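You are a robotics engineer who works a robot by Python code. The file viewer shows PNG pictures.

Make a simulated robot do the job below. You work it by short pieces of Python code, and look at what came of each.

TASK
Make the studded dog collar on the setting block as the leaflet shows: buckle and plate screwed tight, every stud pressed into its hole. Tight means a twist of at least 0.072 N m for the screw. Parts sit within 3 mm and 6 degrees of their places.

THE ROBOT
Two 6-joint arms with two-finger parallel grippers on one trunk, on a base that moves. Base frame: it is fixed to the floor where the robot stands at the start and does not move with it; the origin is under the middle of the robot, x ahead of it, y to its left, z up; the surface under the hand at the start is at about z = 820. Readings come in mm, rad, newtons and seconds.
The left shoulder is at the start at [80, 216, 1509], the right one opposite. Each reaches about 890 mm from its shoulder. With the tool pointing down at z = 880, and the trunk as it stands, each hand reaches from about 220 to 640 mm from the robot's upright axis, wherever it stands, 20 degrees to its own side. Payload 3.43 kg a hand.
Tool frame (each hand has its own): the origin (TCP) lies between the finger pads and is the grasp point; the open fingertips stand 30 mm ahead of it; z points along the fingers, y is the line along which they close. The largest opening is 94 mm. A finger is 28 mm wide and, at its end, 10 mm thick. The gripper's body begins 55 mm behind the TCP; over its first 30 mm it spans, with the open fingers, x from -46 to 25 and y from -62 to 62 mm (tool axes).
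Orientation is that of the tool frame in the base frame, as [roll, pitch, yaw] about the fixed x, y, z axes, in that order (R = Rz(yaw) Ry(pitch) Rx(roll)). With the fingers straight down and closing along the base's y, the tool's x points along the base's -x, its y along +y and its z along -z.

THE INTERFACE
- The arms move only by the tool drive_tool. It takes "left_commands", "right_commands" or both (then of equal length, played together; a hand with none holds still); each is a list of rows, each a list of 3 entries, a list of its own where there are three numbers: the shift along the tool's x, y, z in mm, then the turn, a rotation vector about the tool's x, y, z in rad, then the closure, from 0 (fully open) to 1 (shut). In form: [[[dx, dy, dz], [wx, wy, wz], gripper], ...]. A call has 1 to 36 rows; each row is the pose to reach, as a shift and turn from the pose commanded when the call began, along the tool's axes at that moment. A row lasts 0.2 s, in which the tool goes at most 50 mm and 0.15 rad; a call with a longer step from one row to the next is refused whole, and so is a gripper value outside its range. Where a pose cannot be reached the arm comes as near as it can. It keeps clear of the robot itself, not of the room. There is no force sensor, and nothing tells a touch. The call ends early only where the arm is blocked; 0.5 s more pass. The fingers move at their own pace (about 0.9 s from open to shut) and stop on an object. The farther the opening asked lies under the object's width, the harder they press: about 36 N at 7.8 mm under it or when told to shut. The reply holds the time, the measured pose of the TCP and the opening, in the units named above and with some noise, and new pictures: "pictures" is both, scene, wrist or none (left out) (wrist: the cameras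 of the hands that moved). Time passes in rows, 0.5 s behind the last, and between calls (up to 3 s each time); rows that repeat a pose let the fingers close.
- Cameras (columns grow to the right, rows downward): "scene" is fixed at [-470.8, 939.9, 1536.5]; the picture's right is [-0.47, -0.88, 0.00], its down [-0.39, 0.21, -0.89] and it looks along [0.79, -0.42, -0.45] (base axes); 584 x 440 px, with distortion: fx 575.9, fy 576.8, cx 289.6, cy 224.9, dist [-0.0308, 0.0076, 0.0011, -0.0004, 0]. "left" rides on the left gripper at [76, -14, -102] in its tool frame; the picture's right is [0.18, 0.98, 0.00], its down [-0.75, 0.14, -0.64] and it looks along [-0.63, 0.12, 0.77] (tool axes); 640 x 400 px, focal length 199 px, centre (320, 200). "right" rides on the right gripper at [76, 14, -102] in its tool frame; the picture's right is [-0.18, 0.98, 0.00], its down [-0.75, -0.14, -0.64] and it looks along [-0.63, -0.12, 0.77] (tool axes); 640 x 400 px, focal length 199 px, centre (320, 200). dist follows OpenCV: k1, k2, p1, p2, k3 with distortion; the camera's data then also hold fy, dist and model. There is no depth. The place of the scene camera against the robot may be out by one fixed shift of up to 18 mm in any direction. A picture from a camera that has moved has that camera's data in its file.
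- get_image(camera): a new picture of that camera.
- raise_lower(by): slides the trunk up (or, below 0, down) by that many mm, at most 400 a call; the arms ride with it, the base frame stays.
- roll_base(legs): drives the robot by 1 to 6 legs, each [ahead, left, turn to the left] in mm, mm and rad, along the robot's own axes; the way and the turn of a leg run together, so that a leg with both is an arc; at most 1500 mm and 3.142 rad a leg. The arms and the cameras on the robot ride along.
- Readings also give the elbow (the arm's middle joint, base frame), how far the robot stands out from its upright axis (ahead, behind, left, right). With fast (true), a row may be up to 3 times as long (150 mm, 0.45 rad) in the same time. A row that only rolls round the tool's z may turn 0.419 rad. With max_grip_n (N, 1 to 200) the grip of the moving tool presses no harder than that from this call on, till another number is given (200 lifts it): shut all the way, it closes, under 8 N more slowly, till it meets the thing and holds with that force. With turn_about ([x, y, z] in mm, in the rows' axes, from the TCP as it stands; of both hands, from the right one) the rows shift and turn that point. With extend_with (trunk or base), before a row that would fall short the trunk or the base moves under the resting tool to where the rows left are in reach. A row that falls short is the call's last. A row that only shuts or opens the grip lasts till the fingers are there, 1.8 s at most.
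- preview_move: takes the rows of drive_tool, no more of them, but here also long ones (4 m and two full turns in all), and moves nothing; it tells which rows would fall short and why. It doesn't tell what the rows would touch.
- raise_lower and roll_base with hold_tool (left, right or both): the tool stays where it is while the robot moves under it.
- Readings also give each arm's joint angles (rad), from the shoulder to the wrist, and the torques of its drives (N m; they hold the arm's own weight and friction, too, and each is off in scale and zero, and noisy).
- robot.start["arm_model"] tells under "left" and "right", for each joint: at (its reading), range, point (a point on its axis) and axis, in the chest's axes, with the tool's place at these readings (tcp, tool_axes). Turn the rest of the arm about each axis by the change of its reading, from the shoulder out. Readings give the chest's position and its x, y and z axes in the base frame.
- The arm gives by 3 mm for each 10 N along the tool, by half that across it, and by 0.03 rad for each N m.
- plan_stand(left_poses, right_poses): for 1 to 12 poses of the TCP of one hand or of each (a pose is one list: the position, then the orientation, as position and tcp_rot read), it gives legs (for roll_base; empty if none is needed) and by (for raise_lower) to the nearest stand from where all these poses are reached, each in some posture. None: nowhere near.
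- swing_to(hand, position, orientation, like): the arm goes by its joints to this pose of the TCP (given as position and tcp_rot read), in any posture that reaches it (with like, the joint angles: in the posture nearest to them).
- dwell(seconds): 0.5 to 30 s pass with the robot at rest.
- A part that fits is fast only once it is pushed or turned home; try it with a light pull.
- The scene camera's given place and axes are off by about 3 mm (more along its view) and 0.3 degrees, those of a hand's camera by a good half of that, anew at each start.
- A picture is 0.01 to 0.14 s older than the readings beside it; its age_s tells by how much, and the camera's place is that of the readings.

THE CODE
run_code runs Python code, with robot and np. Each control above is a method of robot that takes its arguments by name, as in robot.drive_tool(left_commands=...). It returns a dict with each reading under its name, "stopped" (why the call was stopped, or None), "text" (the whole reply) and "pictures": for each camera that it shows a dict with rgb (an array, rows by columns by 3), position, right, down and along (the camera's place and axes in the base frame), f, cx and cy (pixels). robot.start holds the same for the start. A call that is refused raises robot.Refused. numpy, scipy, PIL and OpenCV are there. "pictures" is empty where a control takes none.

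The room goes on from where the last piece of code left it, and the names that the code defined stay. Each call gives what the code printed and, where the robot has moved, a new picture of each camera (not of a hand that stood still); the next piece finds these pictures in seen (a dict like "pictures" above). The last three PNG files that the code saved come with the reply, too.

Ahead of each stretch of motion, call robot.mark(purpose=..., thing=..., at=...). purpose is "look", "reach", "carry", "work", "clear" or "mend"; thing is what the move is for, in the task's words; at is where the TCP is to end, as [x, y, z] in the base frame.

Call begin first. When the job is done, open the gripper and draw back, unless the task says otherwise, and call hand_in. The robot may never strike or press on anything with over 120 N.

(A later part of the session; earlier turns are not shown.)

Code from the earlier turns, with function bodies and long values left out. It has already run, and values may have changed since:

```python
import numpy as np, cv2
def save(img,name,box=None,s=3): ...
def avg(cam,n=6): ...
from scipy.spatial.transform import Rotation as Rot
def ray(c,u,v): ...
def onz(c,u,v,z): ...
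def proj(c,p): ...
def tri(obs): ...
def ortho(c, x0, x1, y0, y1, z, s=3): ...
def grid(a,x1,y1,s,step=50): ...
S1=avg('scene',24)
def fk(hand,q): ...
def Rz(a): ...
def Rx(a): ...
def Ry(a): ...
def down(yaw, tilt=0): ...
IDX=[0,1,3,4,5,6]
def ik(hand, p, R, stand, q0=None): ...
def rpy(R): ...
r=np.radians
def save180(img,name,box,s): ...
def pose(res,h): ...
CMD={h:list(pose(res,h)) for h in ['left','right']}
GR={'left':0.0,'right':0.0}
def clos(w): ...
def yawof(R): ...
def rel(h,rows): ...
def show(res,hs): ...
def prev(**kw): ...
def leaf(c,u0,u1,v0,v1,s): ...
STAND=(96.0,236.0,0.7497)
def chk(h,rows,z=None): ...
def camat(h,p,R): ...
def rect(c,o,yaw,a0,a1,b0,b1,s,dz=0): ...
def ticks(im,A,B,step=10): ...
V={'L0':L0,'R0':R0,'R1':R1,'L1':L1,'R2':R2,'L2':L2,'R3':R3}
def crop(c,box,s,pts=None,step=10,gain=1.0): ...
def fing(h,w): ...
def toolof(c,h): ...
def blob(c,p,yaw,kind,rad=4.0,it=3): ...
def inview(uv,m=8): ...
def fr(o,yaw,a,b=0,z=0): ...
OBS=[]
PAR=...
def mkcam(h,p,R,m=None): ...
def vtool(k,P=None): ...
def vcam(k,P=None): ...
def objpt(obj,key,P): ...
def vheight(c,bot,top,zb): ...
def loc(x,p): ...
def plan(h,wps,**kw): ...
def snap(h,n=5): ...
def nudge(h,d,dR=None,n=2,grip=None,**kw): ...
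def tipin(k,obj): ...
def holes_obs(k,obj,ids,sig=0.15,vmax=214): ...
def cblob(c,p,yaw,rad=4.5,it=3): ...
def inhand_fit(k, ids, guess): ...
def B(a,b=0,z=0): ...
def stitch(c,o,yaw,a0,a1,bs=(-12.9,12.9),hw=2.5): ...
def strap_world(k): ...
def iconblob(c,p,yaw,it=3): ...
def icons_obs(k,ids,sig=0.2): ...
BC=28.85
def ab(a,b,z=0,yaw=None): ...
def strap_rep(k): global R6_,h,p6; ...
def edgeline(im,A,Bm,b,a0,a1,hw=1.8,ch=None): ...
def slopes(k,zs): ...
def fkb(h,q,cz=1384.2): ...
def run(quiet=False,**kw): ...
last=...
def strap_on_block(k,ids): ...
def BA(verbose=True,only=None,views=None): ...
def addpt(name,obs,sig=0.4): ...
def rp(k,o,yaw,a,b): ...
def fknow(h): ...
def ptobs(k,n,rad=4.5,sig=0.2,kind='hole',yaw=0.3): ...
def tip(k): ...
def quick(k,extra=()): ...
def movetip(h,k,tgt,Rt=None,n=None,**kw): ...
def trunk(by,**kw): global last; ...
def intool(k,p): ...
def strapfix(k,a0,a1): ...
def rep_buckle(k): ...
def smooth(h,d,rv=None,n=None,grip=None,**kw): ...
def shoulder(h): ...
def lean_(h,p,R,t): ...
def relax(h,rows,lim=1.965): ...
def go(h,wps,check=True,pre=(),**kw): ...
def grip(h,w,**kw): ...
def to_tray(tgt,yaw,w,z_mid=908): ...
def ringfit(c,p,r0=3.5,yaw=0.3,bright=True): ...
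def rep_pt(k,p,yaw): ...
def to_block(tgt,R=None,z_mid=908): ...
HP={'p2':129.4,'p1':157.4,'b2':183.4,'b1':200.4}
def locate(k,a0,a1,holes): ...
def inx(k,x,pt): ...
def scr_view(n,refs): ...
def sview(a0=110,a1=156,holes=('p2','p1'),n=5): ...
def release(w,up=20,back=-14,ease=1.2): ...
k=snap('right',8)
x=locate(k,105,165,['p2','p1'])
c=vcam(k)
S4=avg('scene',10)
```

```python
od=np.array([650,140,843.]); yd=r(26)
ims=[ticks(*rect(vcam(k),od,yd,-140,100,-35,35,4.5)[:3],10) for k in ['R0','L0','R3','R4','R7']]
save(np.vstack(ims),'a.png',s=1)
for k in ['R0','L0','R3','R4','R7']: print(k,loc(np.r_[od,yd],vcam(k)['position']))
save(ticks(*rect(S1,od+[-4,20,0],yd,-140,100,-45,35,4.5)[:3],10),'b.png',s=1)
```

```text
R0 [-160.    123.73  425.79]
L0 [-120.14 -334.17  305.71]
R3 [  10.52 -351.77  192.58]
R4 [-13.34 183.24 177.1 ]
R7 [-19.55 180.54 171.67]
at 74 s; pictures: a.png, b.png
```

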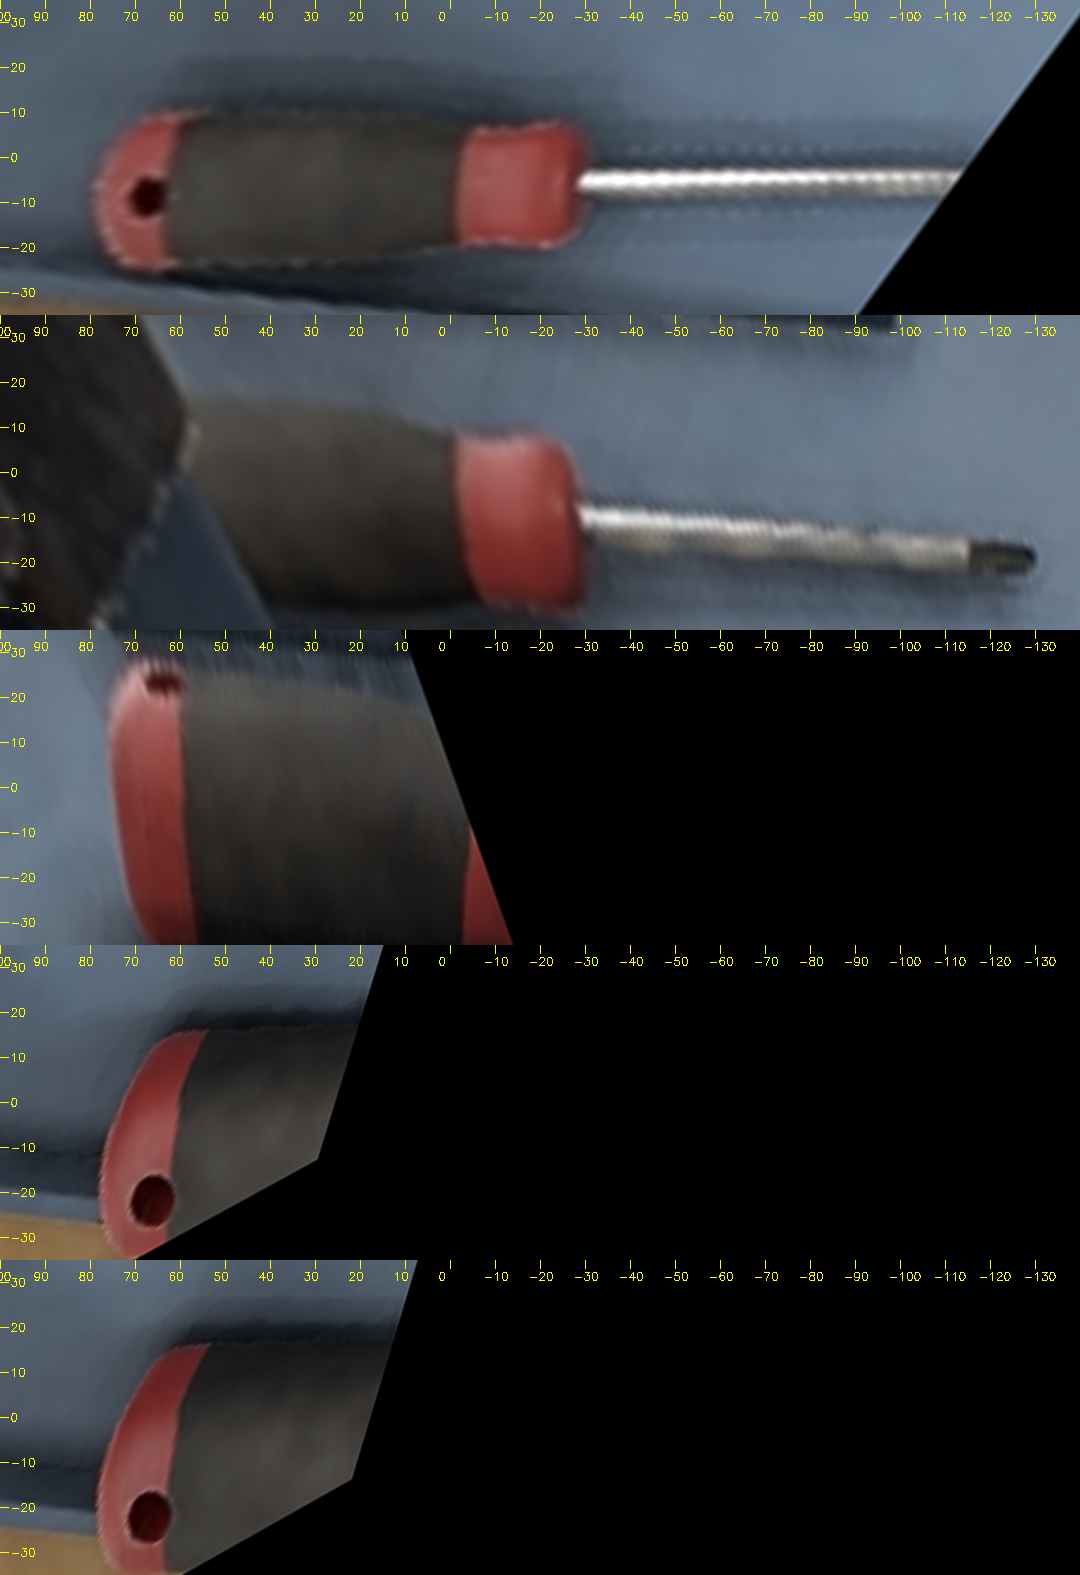

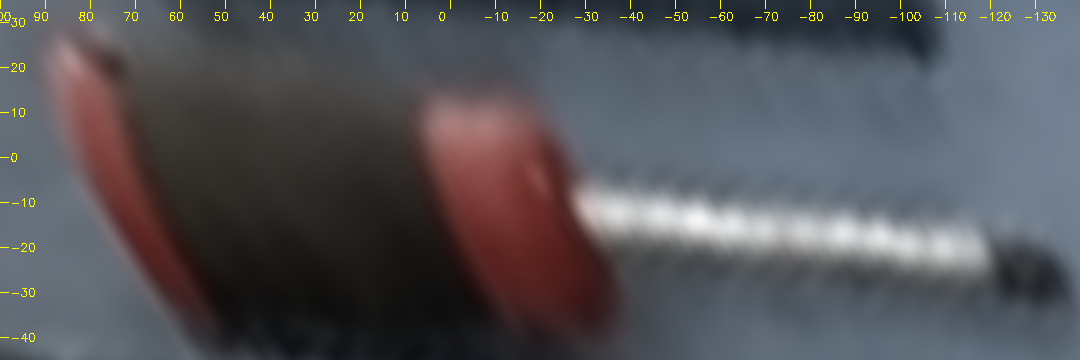

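```python
for z in [1400,1420,1440,1460]:
    print(z,[ (round(e,1),round(float(q[5]),2)) for q,e,_ in [ik('left',B(a,0,zz),down(r(20)),STAND+(z,)) for a in (200,129) for zz in (178,200)]])
def hand_poses(c,yaw,tilt):
    Rr=down(yaw,tilt); ax=Rr[:,0]           # butt -> tip
    pr=np.array(c)-24.5*Rr[:,2]             # c: point of the axis between the right fingers
    out=[]
    for s in (1,-1):
        xl=s*Rr[:,1]; Rl=np.c_[xl,np.cross(ax,xl),ax]; out.append((np.array(c)-52*ax,Rl))
    return (pr,Rr),out
qr0=ik('right',(640,141,900),down(r(25)),STAND+(1440,))[0]; ql0=np.array(last['left_joint angles']); print(qr0,ql0,ik('left',B(200,0,200),down(r(20)),STAND+(1440,))[0])
for c in [(500,520,1010),(480,560,1010),(520,480,1010)]:
  for yaw in [105,120,135]:
    for tilt in [45,60]:
        (pr,Rr),L=hand_poses(c,r(yaw),r(tilt)); qr,er,elr=ik('right',pr,Rr,STAND+(1440,),qr0); ql,el,ell=ik('left',*L[0],STAND+(1440,),ql0)
        print(c,yaw,tilt,'R',qr[IDX],round(er,1),'L',ql[IDX],round(el,1),'camdir',L[0][1][:,0])
```

```text
1400 [(0.0, -1.92), (0.0, -1.97), (0.0, -1.97), (3.9, -2.01)]
1420 [(0.0, -1.86), (0.0, -1.92), (0.0, -1.92), (0.0, -1.97)]
1440 [(0.0, -1.81), (0.0, -1.87), (0.0, -1.86), (0.0, -1.92)]
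1460 [(0.0, -1.75), (0.0, -1.81), (0.0, -1.81), (0.0, -1.87)]
[ 0.72 -0.05  0.    1.82 -0.   -1.78 -0.41] [ 0.44  0.25  0.    1.69  0.   -1.94 -0.44] [-0.31  0.72  0.    1.15  0.   -1.87 -0.09]
(500, 520, 1010) 105 45 R [-0.01 -0.02  2.01  0.67 -1.55 -0.93] 0.0 L [-0.24  0.46  1.41  0.83 -1.95  0.05] 0.0 camdir [-0.97 -0.26  0.  ]
(500, 520, 1010) 105 60 R [ 0.09 -0.1   1.94  0.95 -1.38 -1.13] 0.0 L [-0.35  0.46  1.54  0.58 -2.01  0.11] 1.2 camdir [-0.97 -0.26  0.  ]
(500, 520, 1010) 120 45 R [ 0.03  0.08  1.89  0.78 -1.72 -1.15] 0.0 L [-0.23  0.33  1.61  0.82 -1.83  0.27] 0.0 camdir [-0.87 -0.5   0.  ]
(500, 520, 1010) 120 60 R [ 0.12  0.04  1.79  1.04 -1.61 -1.3 ] 0.0 L [-0.35  0.38  1.68  0.56 -1.93  0.35] 0.0 camdir [-0.87 -0.5   0.  ]
(500, 520, 1010) 135 45 R [ 0.03  0.19  1.75  0.83 -1.88 -1.35] 0.0 L [-0.25  0.21  1.79  0.75 -1.69  0.5 ] 0.0 camdir [-0.71 -0.71  0.  ]
(500, 520, 1010) 135 60 R [ 0.12  0.18  1.61  1.08 -1.82 -1.45] 0.0 L [-0.36  0.29  1.81  0.5  -1.84  0.6 ] 0.0 camdir [-0.71 -0.71  0.  ]
(480, 560, 1010) 105 45 R [-0.14  0.02  1.97  0.61 -1.48 -0.84] 0.0 L [-0.16  0.47  1.39  0.83 -2.01 -0.02] 0.9 camdir [-0.97 -0.26  0.  ]
(480, 560, 1010) 105 60 R [-0.05 -0.07  1.9   0.89 -1.27 -1.05] 0.0 L [-0.25  0.44  1.55  0.59 -2.01  0.03] 11.3 camdir [-0.97 -0.26  0.  ]
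(480, 560, 1010) 120 45 R [-0.09  0.12  1.84  0.74 -1.64 -1.08] 0.0 L [-0.14  0.35  1.59  0.84 -1.89  0.21] 0.0 camdir [-0.87 -0.5   0.  ]
(480, 560, 1010) 120 60 R [ 0.01  0.07  1.76  1.01 -1.51 -1.24] 0.0 L [-0.25  0.38  1.68  0.58 -1.98  0.28] 0.0 camdir [-0.87 -0.5   0.  ]
(480, 560, 1010) 135 45 R [-0.07  0.23  1.7   0.81 -1.8  -1.29] 0.0 L [-0.14  0.22  1.78  0.79 -1.75  0.42] 0.0 camdir [-0.71 -0.71  0.  ]
(480, 560, 1010) 135 60 R [ 0.02  0.21  1.58  1.07 -1.72 -1.41] 0.0 L [-0.26  0.29  1.81  0.53 -1.89  0.52] 0.0 camdir [-0.71 -0.71  0.  ]
(520, 480, 1010) 105 45 R [ 0.12 -0.05  2.04  0.72 -1.63 -1.02] 0.0 L [-0.33  0.46  1.41  0.83 -1.89  0.11] 0.0 camdir [-0.97 -0.26  0.  ]
(520, 480, 1010) 105 60 R [ 0.23 -0.11  1.95  1.   -1.49 -1.21] 0.0 L [-0.43  0.48  1.52  0.57 -1.96  0.18] 0.0 camdir [-0.97 -0.26  0.  ]
(520, 480, 1010) 120 45 R [ 0.15  0.06  1.92  0.81 -1.8  -1.22] 0.0 L [-0.33  0.33  1.61  0.8  -1.76  0.34] 0.0 camdir [-0.87 -0.5   0.  ]
(520, 480, 1010) 120 60 R [ 0.25  0.03  1.8   1.07 -1.72 -1.35] 0.0 L [-0.44  0.39  1.66  0.54 -1.88  0.43] 0.0 camdir [-0.87 -0.5   0.  ]
(520, 480, 1010) 135 45 R [ 0.14  0.17  1.78  0.85 -1.96 -1.41] 0.0 L [-0.35  0.21  1.79  0.71 -1.62  0.57] 0.0 camdir [-0.71 -0.71  0.  ]
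(520, 480, 1010) 135 60 R [ 0.23  0.17  1.63  1.09 -1.91 -1.5 ] 0.0 L [-0.47  0.31  1.78  0.47 -1.8   0.68] 0.0 camdir [-0.71 -0.71  0.  ]
at 74 s; pictures: none, as the robot has not moved
```

```python
yd=r(25.2); sl=r(3.9)
dax=Rz(yd)@np.array([-np.cos(sl),0,-np.sin(sl)])   # butt -> tip
dgc=fr(od,r(26),-14,-6.8,-2.7); print(dgc)
robot.mark(purpose='reach',thing='screwdriver',at=list(dgc+[0,0,25]))
trunk(96)
Rg=down(yd,sl); tg=dgc-24.5*Rg[:,2]-33*Rg[:,2]
go('right',[((590,420,960),down(r(62)),clos(40)),(tg-np.array([-0.5,2,1]),Rg,None)],blend=80,v=230,w=0.7)
k=snap('right')
save(crop(V[k],(220,0,440,240),5),'a.png',s=1)
save(ticks(*rect(vcam(k),dgc,yd,-90,80,-45,45,8)[:3],10),'b.png',s=1)
```

```text
[634.44 139.97 840.3 ]
chest [96.0, 236.5, 1424.3] expected 1425.2 None
left fk-cmd [ 0.37 -0.47  0.32] read-cmd [ 0.4 -1.2 -2.8]
right fk-cmd [-0.59  1.67  4.64] read-cmd [0.26 2.14 2.39]
lean [0, 0, 0, 0, 0, 1, 0, 0, 0, 0, 0, 0, 0, 0]
right fk [631.12 138.83 897.57] -cmd [-0.28  2.52  0.9 ] read-fk [ 0.68  0.17 -1.67] rot [ 0.33 -0.13 -0.21] dq [-4.4 -1.9  0.   4.5  5.4 -0.   9.4] open 40.2 tq [-0.68, 10.71, 1.95, 8.14, -0.08, 0.41, -0.03] cz 1424.3 t 79.6
R41 tool by camera [631.16 138.9  896.65] off cmd [-0.24  2.59 -0.01] rot off [ 0.15 -0.2  -0.1 ]
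at 80 s; pictures: scene, right, left, a.png, b.png
```

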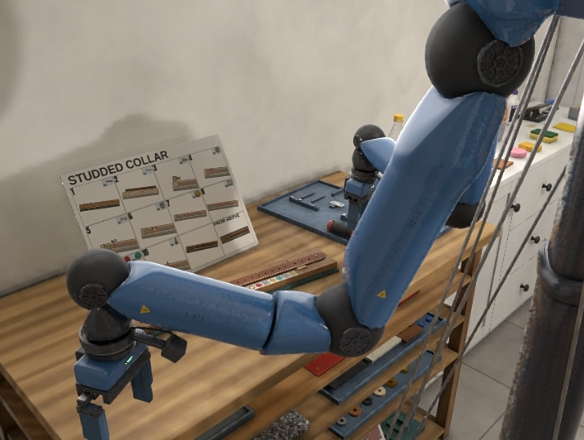

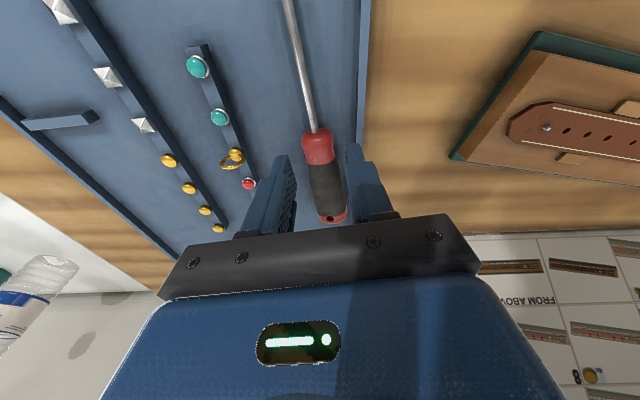

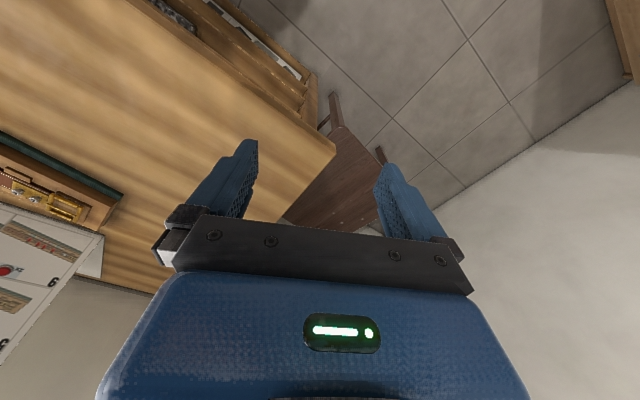

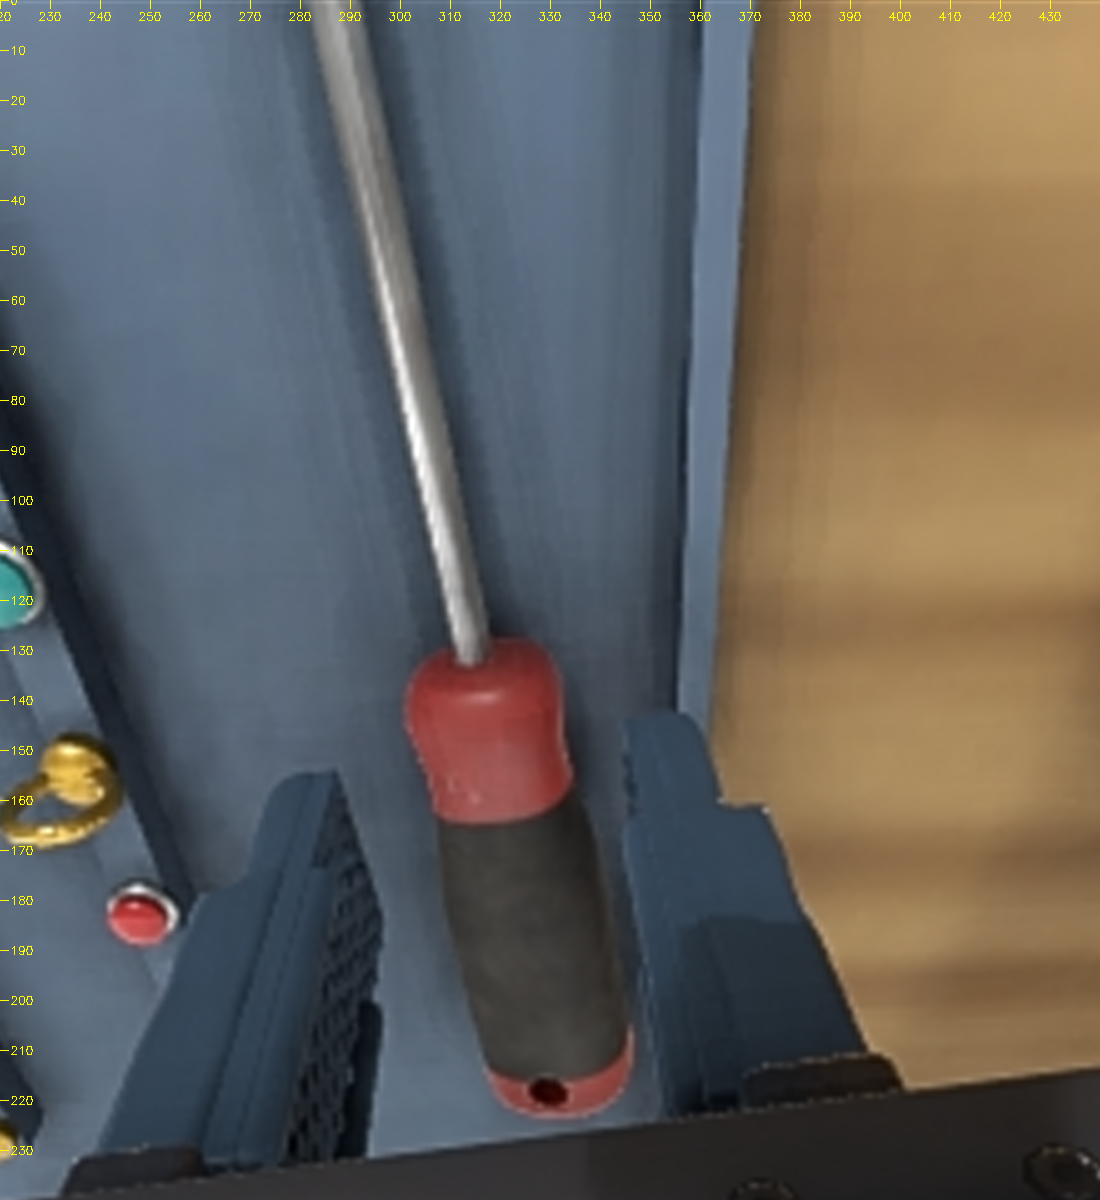

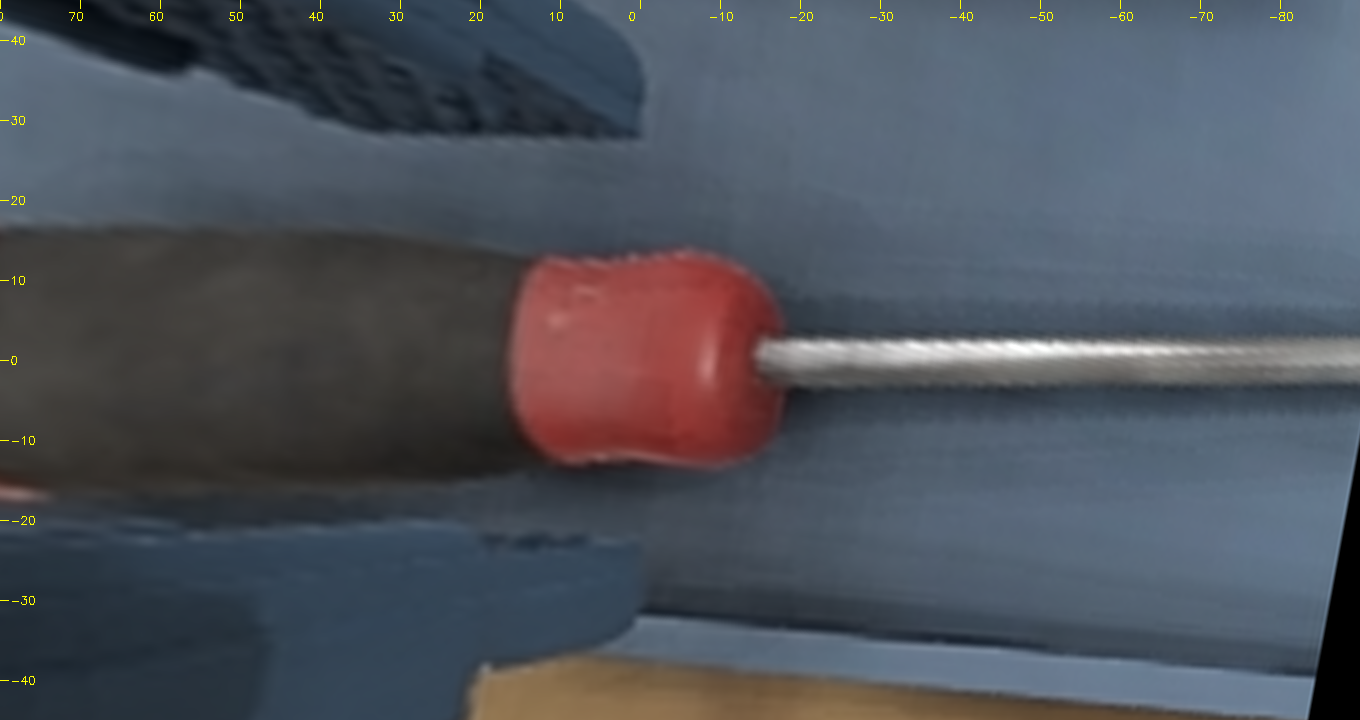

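```python
movetip('right','R41',dgc+7*Rg[:,2],Rg,n=5,grip=clos(36))
k=snap('right'); DIN=intool(k,dgc); DAX=vtool(k)[1].T@dax; print('neck in tool',DIN,'axis',DAX,'open',last['right_opening'])
save(crop(V[k],(220,0,440,240),4),'a.png',s=1)
if abs(DIN[1])<2 and 20<DIN[2]<26:
    grip('right',0,max_grip_n=200); PUT=[CMD['right'][0].copy(),CMD['right'][1].copy()]; PUTFK=fknow('right'); k0=snap('right')
    robot.mark(purpose='carry',thing='screwdriver',at=[509,505,1027])
    go('right',[(CMD['right'][0]+[0,0,40],None,None)],v=80)
    k=snap('right')
    save(np.hstack([crop(V[k0],(250,0,380,240),4),crop(V[k],(250,0,380,240),4)]),'b.png',s=1)
```

```text
right fk [632.04 139.18 864.44] -cmd [-1.22  2.46  1.18] read-fk [-0.64 -0.68 -0.74] rot [ 0.4 -0.4 -0.3] dq [-3.4 -7.3  0.  10.5  6.4  3.9  9.6] open 36.0 tq [-0.99, 11.41, 1.88, 7.58, -0.1, 0.34, 0.01] cz 1424.3 t 81.0
R42 tool by camera [630.79 139.07 861.97] off cmd [-2.46  2.35 -1.29] rot off [ 0.25 -0.36 -0.24]
neck in tool [-2.13 -0.73 21.87] axis [ 1. -0. -0.] open 36.0
right fk [631.64 139.51 863.77] -cmd [-1.62  2.79  0.51] read-fk [-0.14 -0.91 -0.47] rot [ 0.4  -0.28 -0.25] dq [-4.4 -7.3  0.   8.5  6.4  3.9  9.6] open 26.4 tq [-0.52, 11.49, 1.92, 7.38, -0.01, 0.28, -0.08] cz 1424.3 t 81.7
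R43 tool by camera [630.88 139.14 861.55] off cmd [-2.37  2.42 -1.71] rot off [ 0.24 -0.35 -0.24]
right fk [632.72 139.46 904.23] -cmd [-0.53  2.74  0.97] read-fk [ 1.58  0.04 -0.93] rot [ 0.47 -0.34 -0.16] dq [-3.4 -4.5  0.   7.2  8.   3.4  8.1] open 26.4 tq [-0.28, 12.03, 1.95, 7.3, 0.07, 0.37, -0.09] cz 1424.3 t 83.1
R44 tool by camera [631.83 138.86 904.21] off cmd [-1.43  2.14  0.95] rot off [ 0.28 -0.31 -0.27]
at 83 s; pictures: scene, right, a.png, b.png
```

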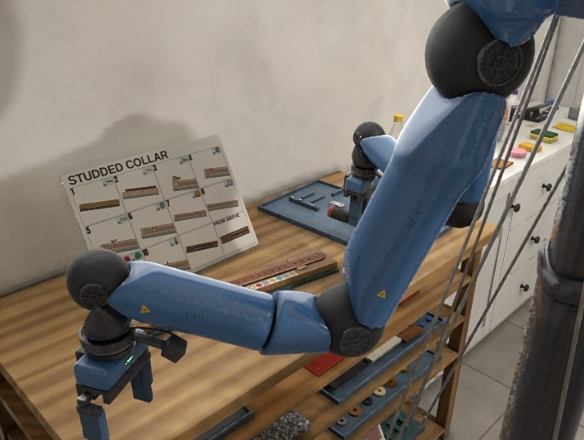

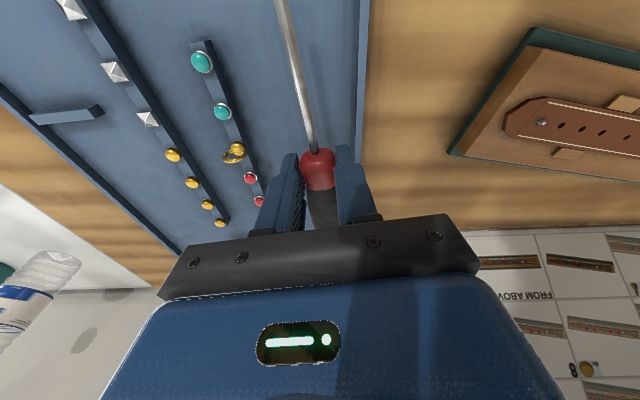

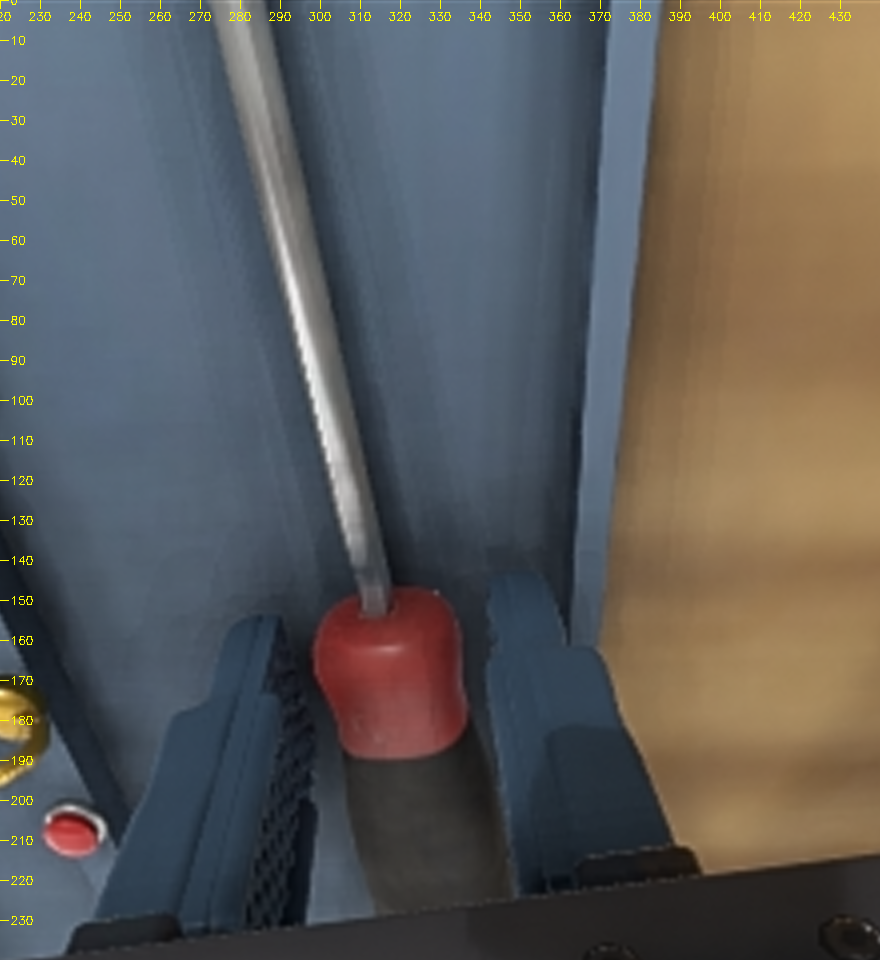

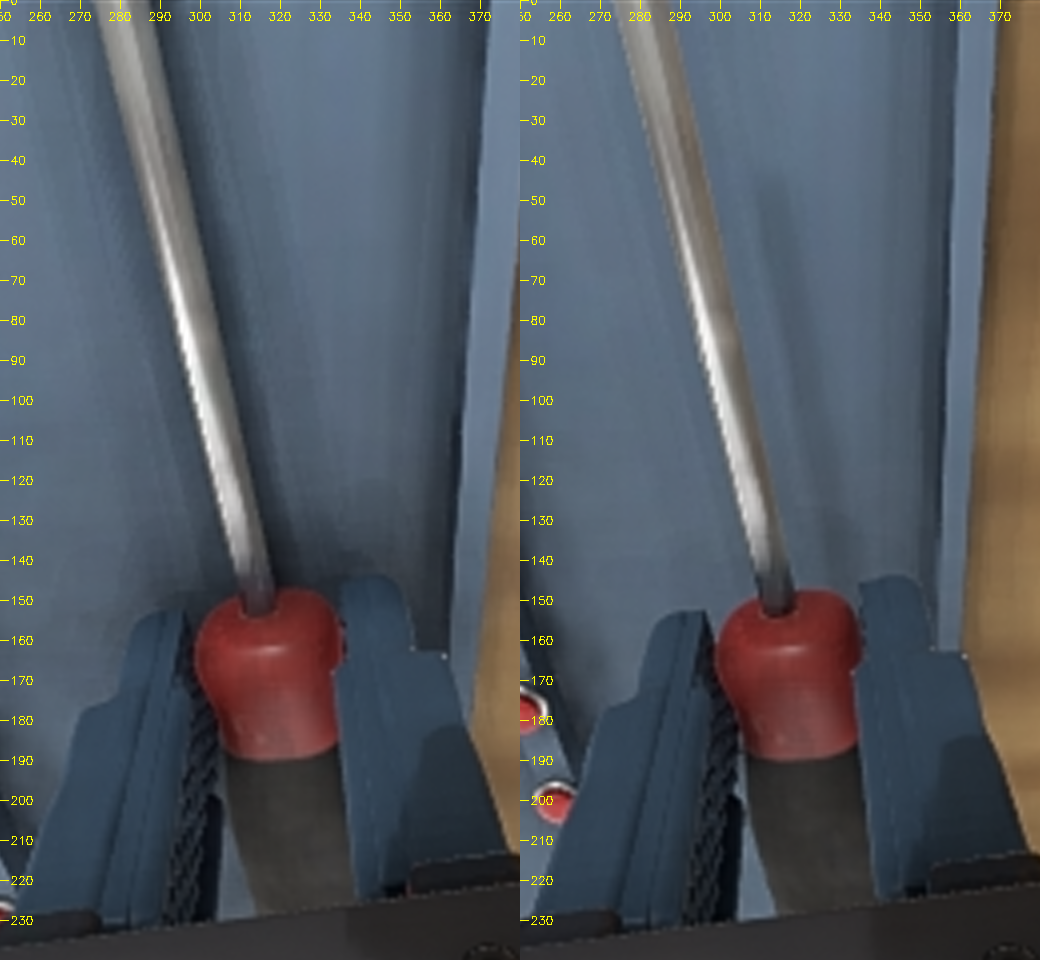

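```python
DIN=np.array([-2.1,0,21.9])
HC=np.array([500.,520,1010]); Rr=down(r(120),r(45)); HAX=Rr[:,0]; pr=HC-Rr@DIN
xl=Rr[:,1]; Rl=np.c_[xl,np.cross(HAX,xl),HAX]; pl_pre=HC-142*HAX
rr_=plan('right',[((600,270,945),down(r(58),r(14)),None),(pr,Rr,None)],blend=100,v=200,w=0.6)
rr_=relax('right',rr_)
rl_=plan('left',[((300,775,1040),Rot.from_rotvec(0.45*Rot.from_matrix(Rl@CMD['left'][1].T).as_rotvec()).as_matrix()@CMD['left'][1],clos(60)),(pl_pre,Rl,None)],blend=100,v=200,w=0.6,T=len(rr_)*0.2)
rl_=relax('left',rl_)
print(len(rr_),len(rl_)); print([(x[0],float(x[1])) for x in chk('left',rl_)])
print('tip z',[round((p+R@[114,0,22])[2]) for p,R,g in rr_])
prev(right=rr_,left=rl_)
```

```text
lean [1, 4, 8, 11, 14, 16, 19, 20, 20, 21, 20, 19, 18, 16, 13, 11, 9]
17 17
[(0.0, -1.95), (0.0, -1.95), (0.0, -1.95), (0.0, -1.95), (0.0, -1.96), (0.0, -1.96), (0.0, -1.95), (0.0, -1.96), (0.0, -1.96), (0.0, -1.96), (0.0, -1.96), (0.0, -1.97), (0.0, -1.97), (0.0, -1.96), (0.0, -1.96), (0.0, -1.95), (0.0, -1.96)]
tip z [875, 878, 883, 887, 891, 895, 898, 901, 904, 907, 909, 912, 916, 919, 923, 927, 928]
17 rows: every row is in reach
at 83 s; pictures: scene
```

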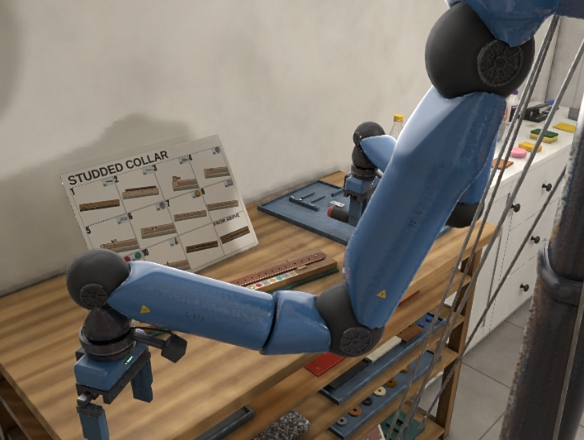

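```python
qr0=np.array(last['right_joint angles']); ql0=np.array(last['left_joint angles'])
for c in [(500,520,985),(520,510,985),(520,540,980)]:
  for yaw,tilt in [(130,45),(135,45),(135,40),(130,38)]:
    Rr=down(r(yaw),r(tilt)); ax=Rr[:,0]; xl=Rr[:,1]; Rl=np.c_[xl,np.cross(ax,xl),ax]
    a=ik('right',np.array(c)-Rr@DIN,Rr,STAND+(1425,),qr0); b=ik('left',np.array(c)-142*ax,Rl,STAND+(1425,),ql0)
    print(c,yaw,tilt,'R6 %.2f e%.1f'%(a[0][5],a[1]),'L6 %.2f e%.1f'%(b[0][5],b[1]),'tip',np.array(c)+116*ax,'elbows',a[2],b[2])
```

```text
(500, 520, 985) 130 45 R6 -1.80 e0.0 L6 -1.94 e0.0 tip [552.72 457.17 902.98] elbows [ 369.09  191.37 1072.15] [ 116.16  532.41 1088.  ]
(500, 520, 985) 135 45 R6 -1.85 e0.0 L6 -1.90 e0.0 tip [558.   462.   902.98] elbows [ 379.06  200.17 1075.81] [ 102.37  521.04 1081.24]
(500, 520, 985) 135 40 R6 -1.87 e0.0 L6 -1.85 e0.0 tip [562.83 457.17 910.44] elbows [ 378.36  204.43 1076.51] [  90.03  518.48 1077.55]
(500, 520, 985) 130 38 R6 -1.84 e0.0 L6 -1.88 e0.0 tip [558.76 449.98 913.58] elbows [ 369.83  198.47 1073.56] [ 101.32  531.4  1083.32]
(520, 510, 985) 130 45 R6 -1.83 e0.0 L6 -1.91 e0.0 tip [572.72 447.17 902.98] elbows [ 378.67  193.15 1074.43] [ 126.83  532.1  1091.55]
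(520, 510, 985) 135 45 R6 -1.88 e0.0 L6 -1.86 e0.0 tip [578.   452.   902.98] elbows [ 388.9   201.54 1078.42] [ 112.89  521.24 1084.37]
(520, 510, 985) 135 40 R6 -1.90 e0.0 L6 -1.81 e0.0 tip [582.83 447.17 910.44] elbows [ 387.7   205.48 1078.92] [  99.87  519.17 1080.17]
(520, 510, 985) 130 38 R6 -1.87 e0.0 L6 -1.84 e0.0 tip [578.76 439.98 913.58] elbows [ 378.72  199.72 1075.64] [ 111.2   531.63 1086.25]
(520, 540, 980) 130 45 R6 -1.77 e0.0 L6 -1.92 e0.0 tip [572.72 477.17 897.98] elbows [ 388.05  208.57 1079.68] [ 132.23  546.45 1097.51]
(520, 540, 980) 135 45 R6 -1.82 e0.0 L6 -1.88 e0.0 tip [578.   482.   897.98] elbows [ 397.97  217.39 1084.4 ] [ 118.64  535.07 1089.49]
(520, 540, 980) 135 40 R6 -1.84 e0.0 L6 -1.83 e0.0 tip [582.83 477.17 905.44] elbows [ 396.46  221.72 1085.09] [ 106.9   533.77 1085.49]
(520, 540, 980) 130 38 R6 -1.81 e0.0 L6 -1.86 e0.0 tip [578.76 469.98 908.58] elbows [ 387.65  215.84 1081.26] [ 118.2   547.13 1092.7 ]
at 83 s; pictures: none, as the robot has not moved
```

```python
HC=np.array([510.,515,990]); Rr=down(r(130),r(40)); HAX=Rr[:,0]; pr=HC-Rr@DIN
xl=Rr[:,1]; Rl=np.c_[xl,np.cross(HAX,xl),HAX]; pl_pre=HC-142*HAX
rr_=relax('right',plan('right',[((600,270,942),down(r(60),r(13)),None),(pr,Rr,None)],blend=100,v=200,w=0.62))
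rl_=relax('left',plan('left',[((310,755,1015),Rot.from_rotvec(0.55*Rot.from_matrix(Rl@CMD['left'][1].T).as_rotvec()).as_matrix()@CMD['left'][1],clos(60)),(pl_pre,Rl,None)],blend=100,v=200,w=0.6,T=len(rr_)*0.2))
pv=robot.preview_move(right_commands=rel('right',rr_),left_commands=rel('left',rl_))['text']; print(pv)
print('gap',[round(np.linalg.norm((a[0]+a[1]@[-92,0,22])-(b[0]+30*b[1][:,2]))) for a,b in zip(rr_,rl_)])
if 'every row' in pv:
    robot.mark(purpose='carry',thing='screwdriver (to the left hand)',at=list(pr))
    run(right=rr_,left=rl_)
    kr=snap('right'); kl=snap('left'); S5=avg('scene',6)
    save(crop(V[kl],(180,0,460,240),4.5),'a.png',s=1); save(crop(S5,(130,170,330,300),6),'b.png',s=1)
```

```text
lean [1, 2, 5, 8, 9, 11, 12, 12, 12, 11, 11, 9, 7, 5, 2, 0, 0, 0]
every row is in reach
gap [857, 813, 755, 696, 637, 579, 522, 466, 411, 358, 305, 254, 204, 156, 109, 63, 31, 22]
left fk [ 439.85  597.15 1081.64] -cmd [-0.22 -1.17  0.36] read-fk [ 0.95  0.75 -1.04] rot [0.07 0.13 0.1 ] dq [-2.5 -1.8  0.   5.2 -2.5 -0.6  5.3] open 60.3 tq [-1.38, 8.62, 0.27, 5.37, 0.97, 0.27, 0.0] cz 1424.3 t 87.1
right fk [ 519.1   505.03 1009.51] -cmd [-0.98  2.05  4.09] read-fk [ 0.3   0.17 -2.51] rot [ 0.53  0.06 -0.14] dq [-2.5  1.   0.   8.7  7.5  1.8  8.8] open 26.4 tq [0.03, 17.31, 1.24, 7.98, 0.84, 0.67, -0.05] cz 1424.3 t 87.1
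R45 tool by camera [ 518.69  505.9  1008.78] off cmd [-1.4   2.92  3.35] rot off [ 0.42 -0.01 -0.18]
L6 tool by camera [ 440.58  597.22 1081.47] off cmd [ 0.5 -1.1  0.2] rot off [0.04 0.17 0.04]
at 87 s; pictures: scene, right, left, a.png, b.png
```

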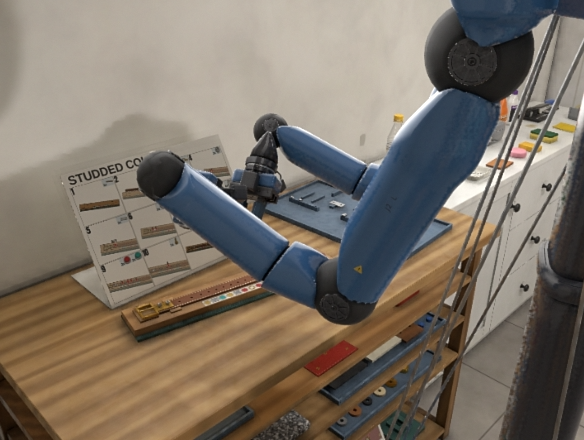

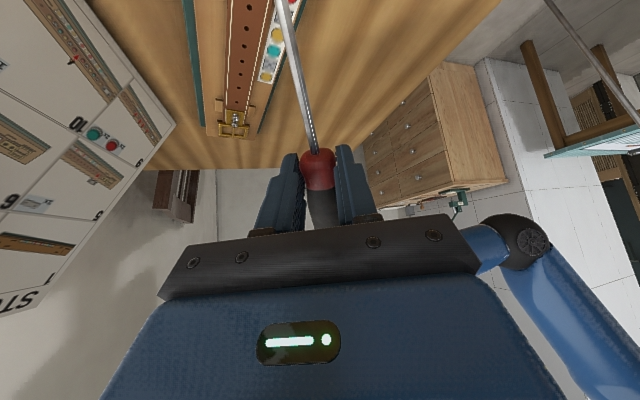

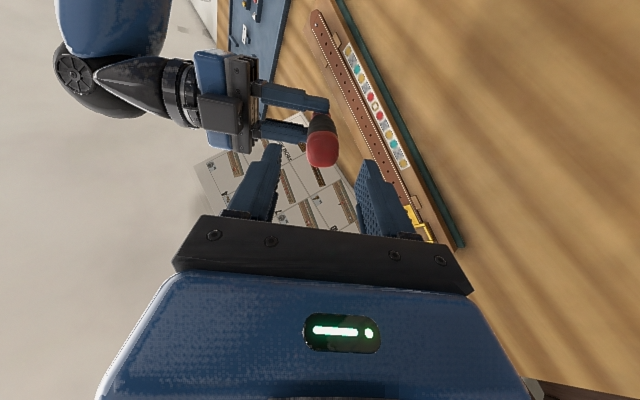

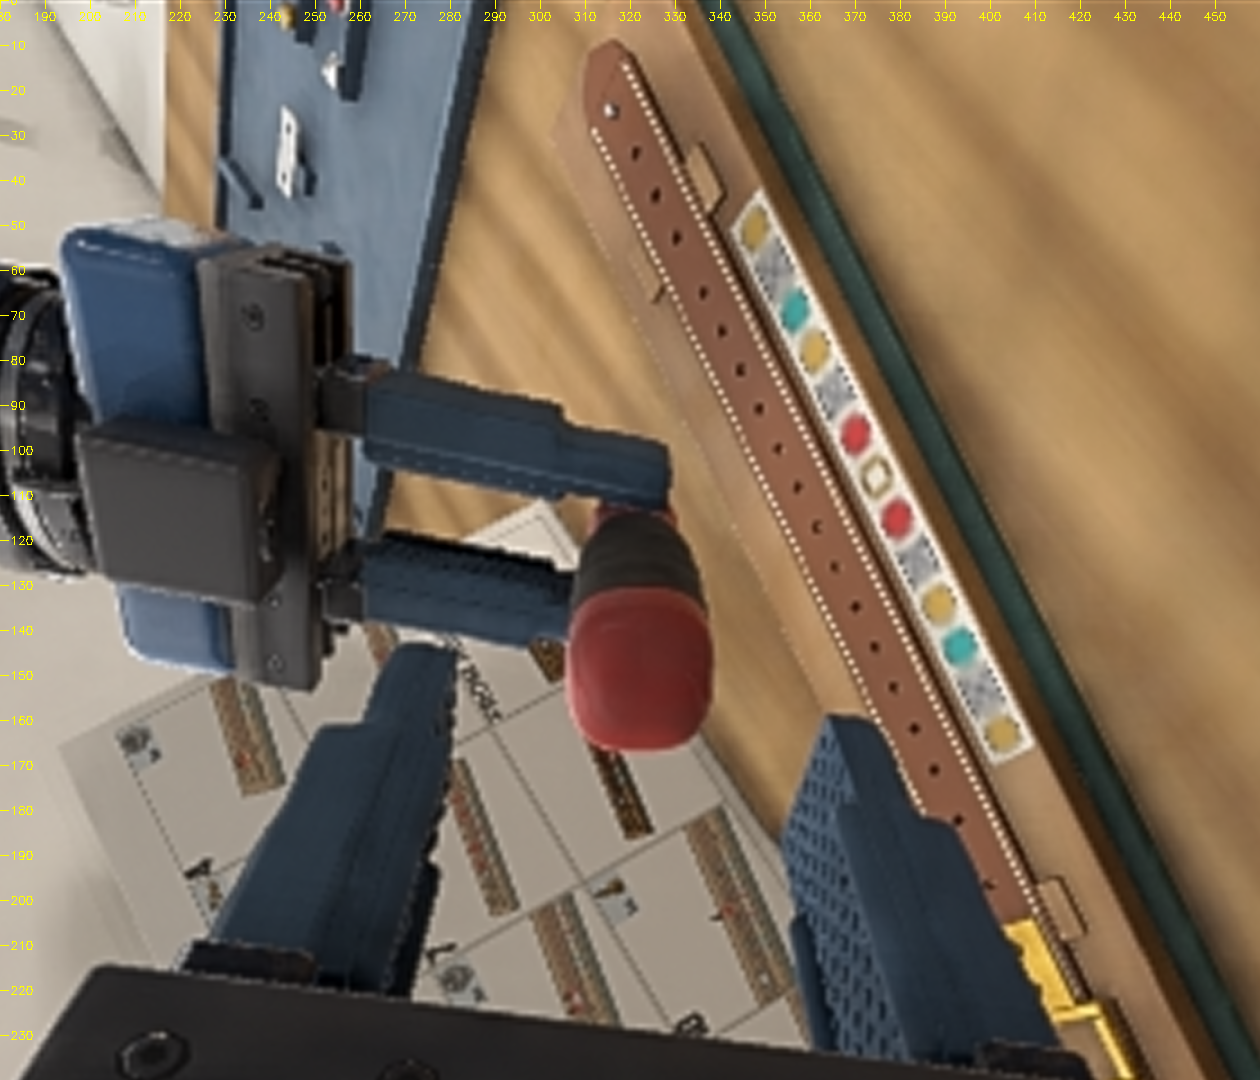

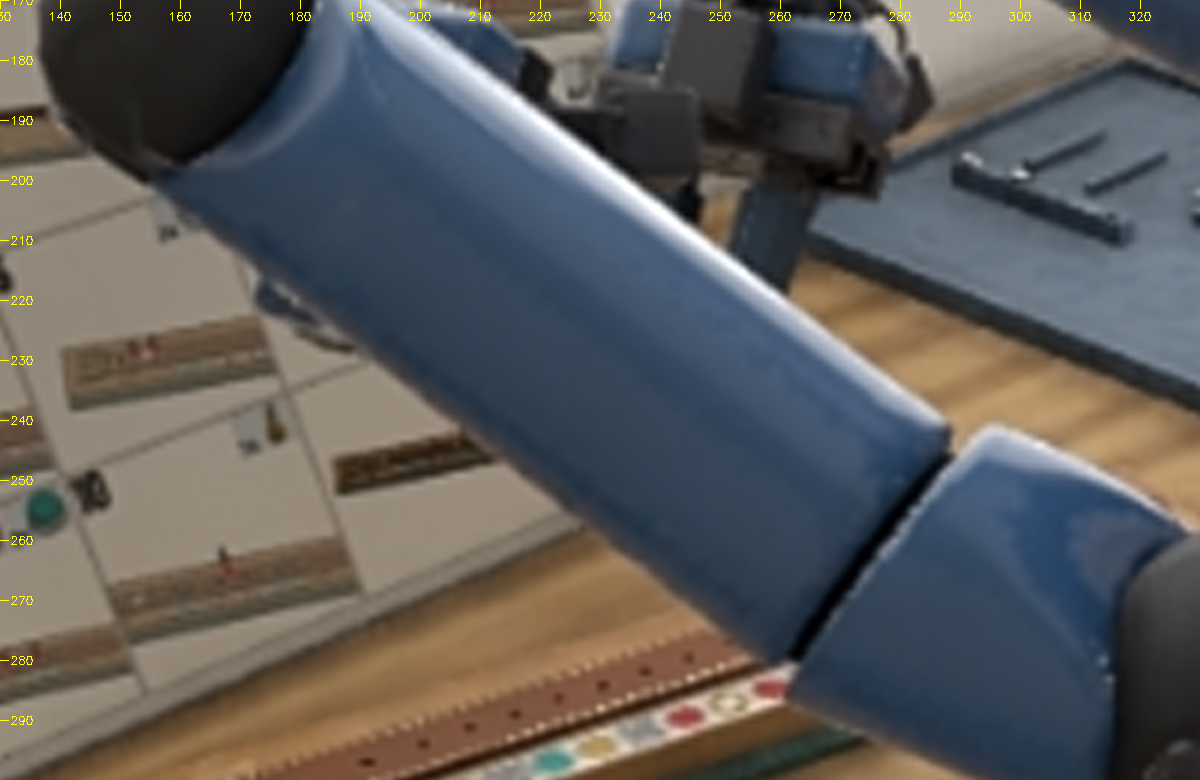

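```python
icons_obs('L6',[-6,-4,-3,-1,1,3,4,6],0.25); icons_obs('R45',[4,6],0.3)
def sh_obs(k,ids,sig=0.2):
    for i in ids:
        a=HP[i] if isinstance(i,str) else i*17.9
        key=(a+0.1,BC+0.1,5.0); P=objpt('icon',key,PAR); uv=proj(vcam(k),P)
        if inview(uv,15):
            uv,p=blob(vcam(k),P,PAR['icon'][3],'hole',5.5)
            if np.all(np.isfinite(uv)): OBS.append((k,'icon',key,uv,sig))
sh_obs('L6',range(-6,7),0.3); sh_obs('R45',[3,4,5,6,'p2'],0.3)
BA(1,only=['m_left','v_L6','v_R45','v_L0'])
pR,RR=vtool('R45'); pL,RL=vtool('L6')
neck=pR+RR@DIN; ax=RR[:,0]
print('neck in left',RL.T@(neck-pL),'axis',RL.T@ax,'right closing axis in left',RL.T@RR[:,1])
th=np.linspace(0,2*np.pi,24); se=lambda t:np.sign(t)*np.abs(t)**0.7
pts=[neck-d*ax+rad*(se(np.cos(t))*RR[:,1]+se(np.sin(t))*RR[:,2]) for d,rad in [(73,16.3),(12,13.3)] for t in th]+[neck-d*ax for d in (90,0,-116)]
save(crop(V['L6'],(285,85,360,180),11,proj(vcam('L6'),np.array(pts)),gain=1.4),'a.png',s=1)
save(np.hstack([crop(V['R44'],(250,0,380,240),4),crop(V['R45'],(250,0,380,240),4,proj(vcam('R45'),np.array([neck+d*ax for d in (20,40,60,80)])))]),'b.png',s=1)
```

```text
m_left [ 2.22  0.95 -2.46  0.07  0.04  0.2 ] +- [0.82 0.75 0.64 0.09 0.12 0.07]
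{'L0': 0.19, 'L6': 0.17, 'R0': 0.18, 'R1': 0.31, 'R10': 0.06, 'R11': 0.08, 'R12': 0.06, 'R13': 0.13, 'R14': 0.09, 'R15': 0.09, 'R16': 0.11, 'R17': 0.11, 'R18': 0.07, 'R2': 0.09, 'R23': 0.11, 'R24': 0.09, 'R3': 0.16, 'R32': 0.11, 'R33': 0.11, 'R34': 0.22, 'R4': 0.18, 'R45': 0.12, 'R5': 0.15, 'R6': 0.13, 'R7': 0.22, 'R8': 0.08, 'R9': 0.07} fingers 0.00
neck in left [ -1.2   -0.56 137.42] axis [-0.  0.  1.] right closing axis in left [1.   0.01 0.  ]
at 87 s; pictures: a.png, b.png
```

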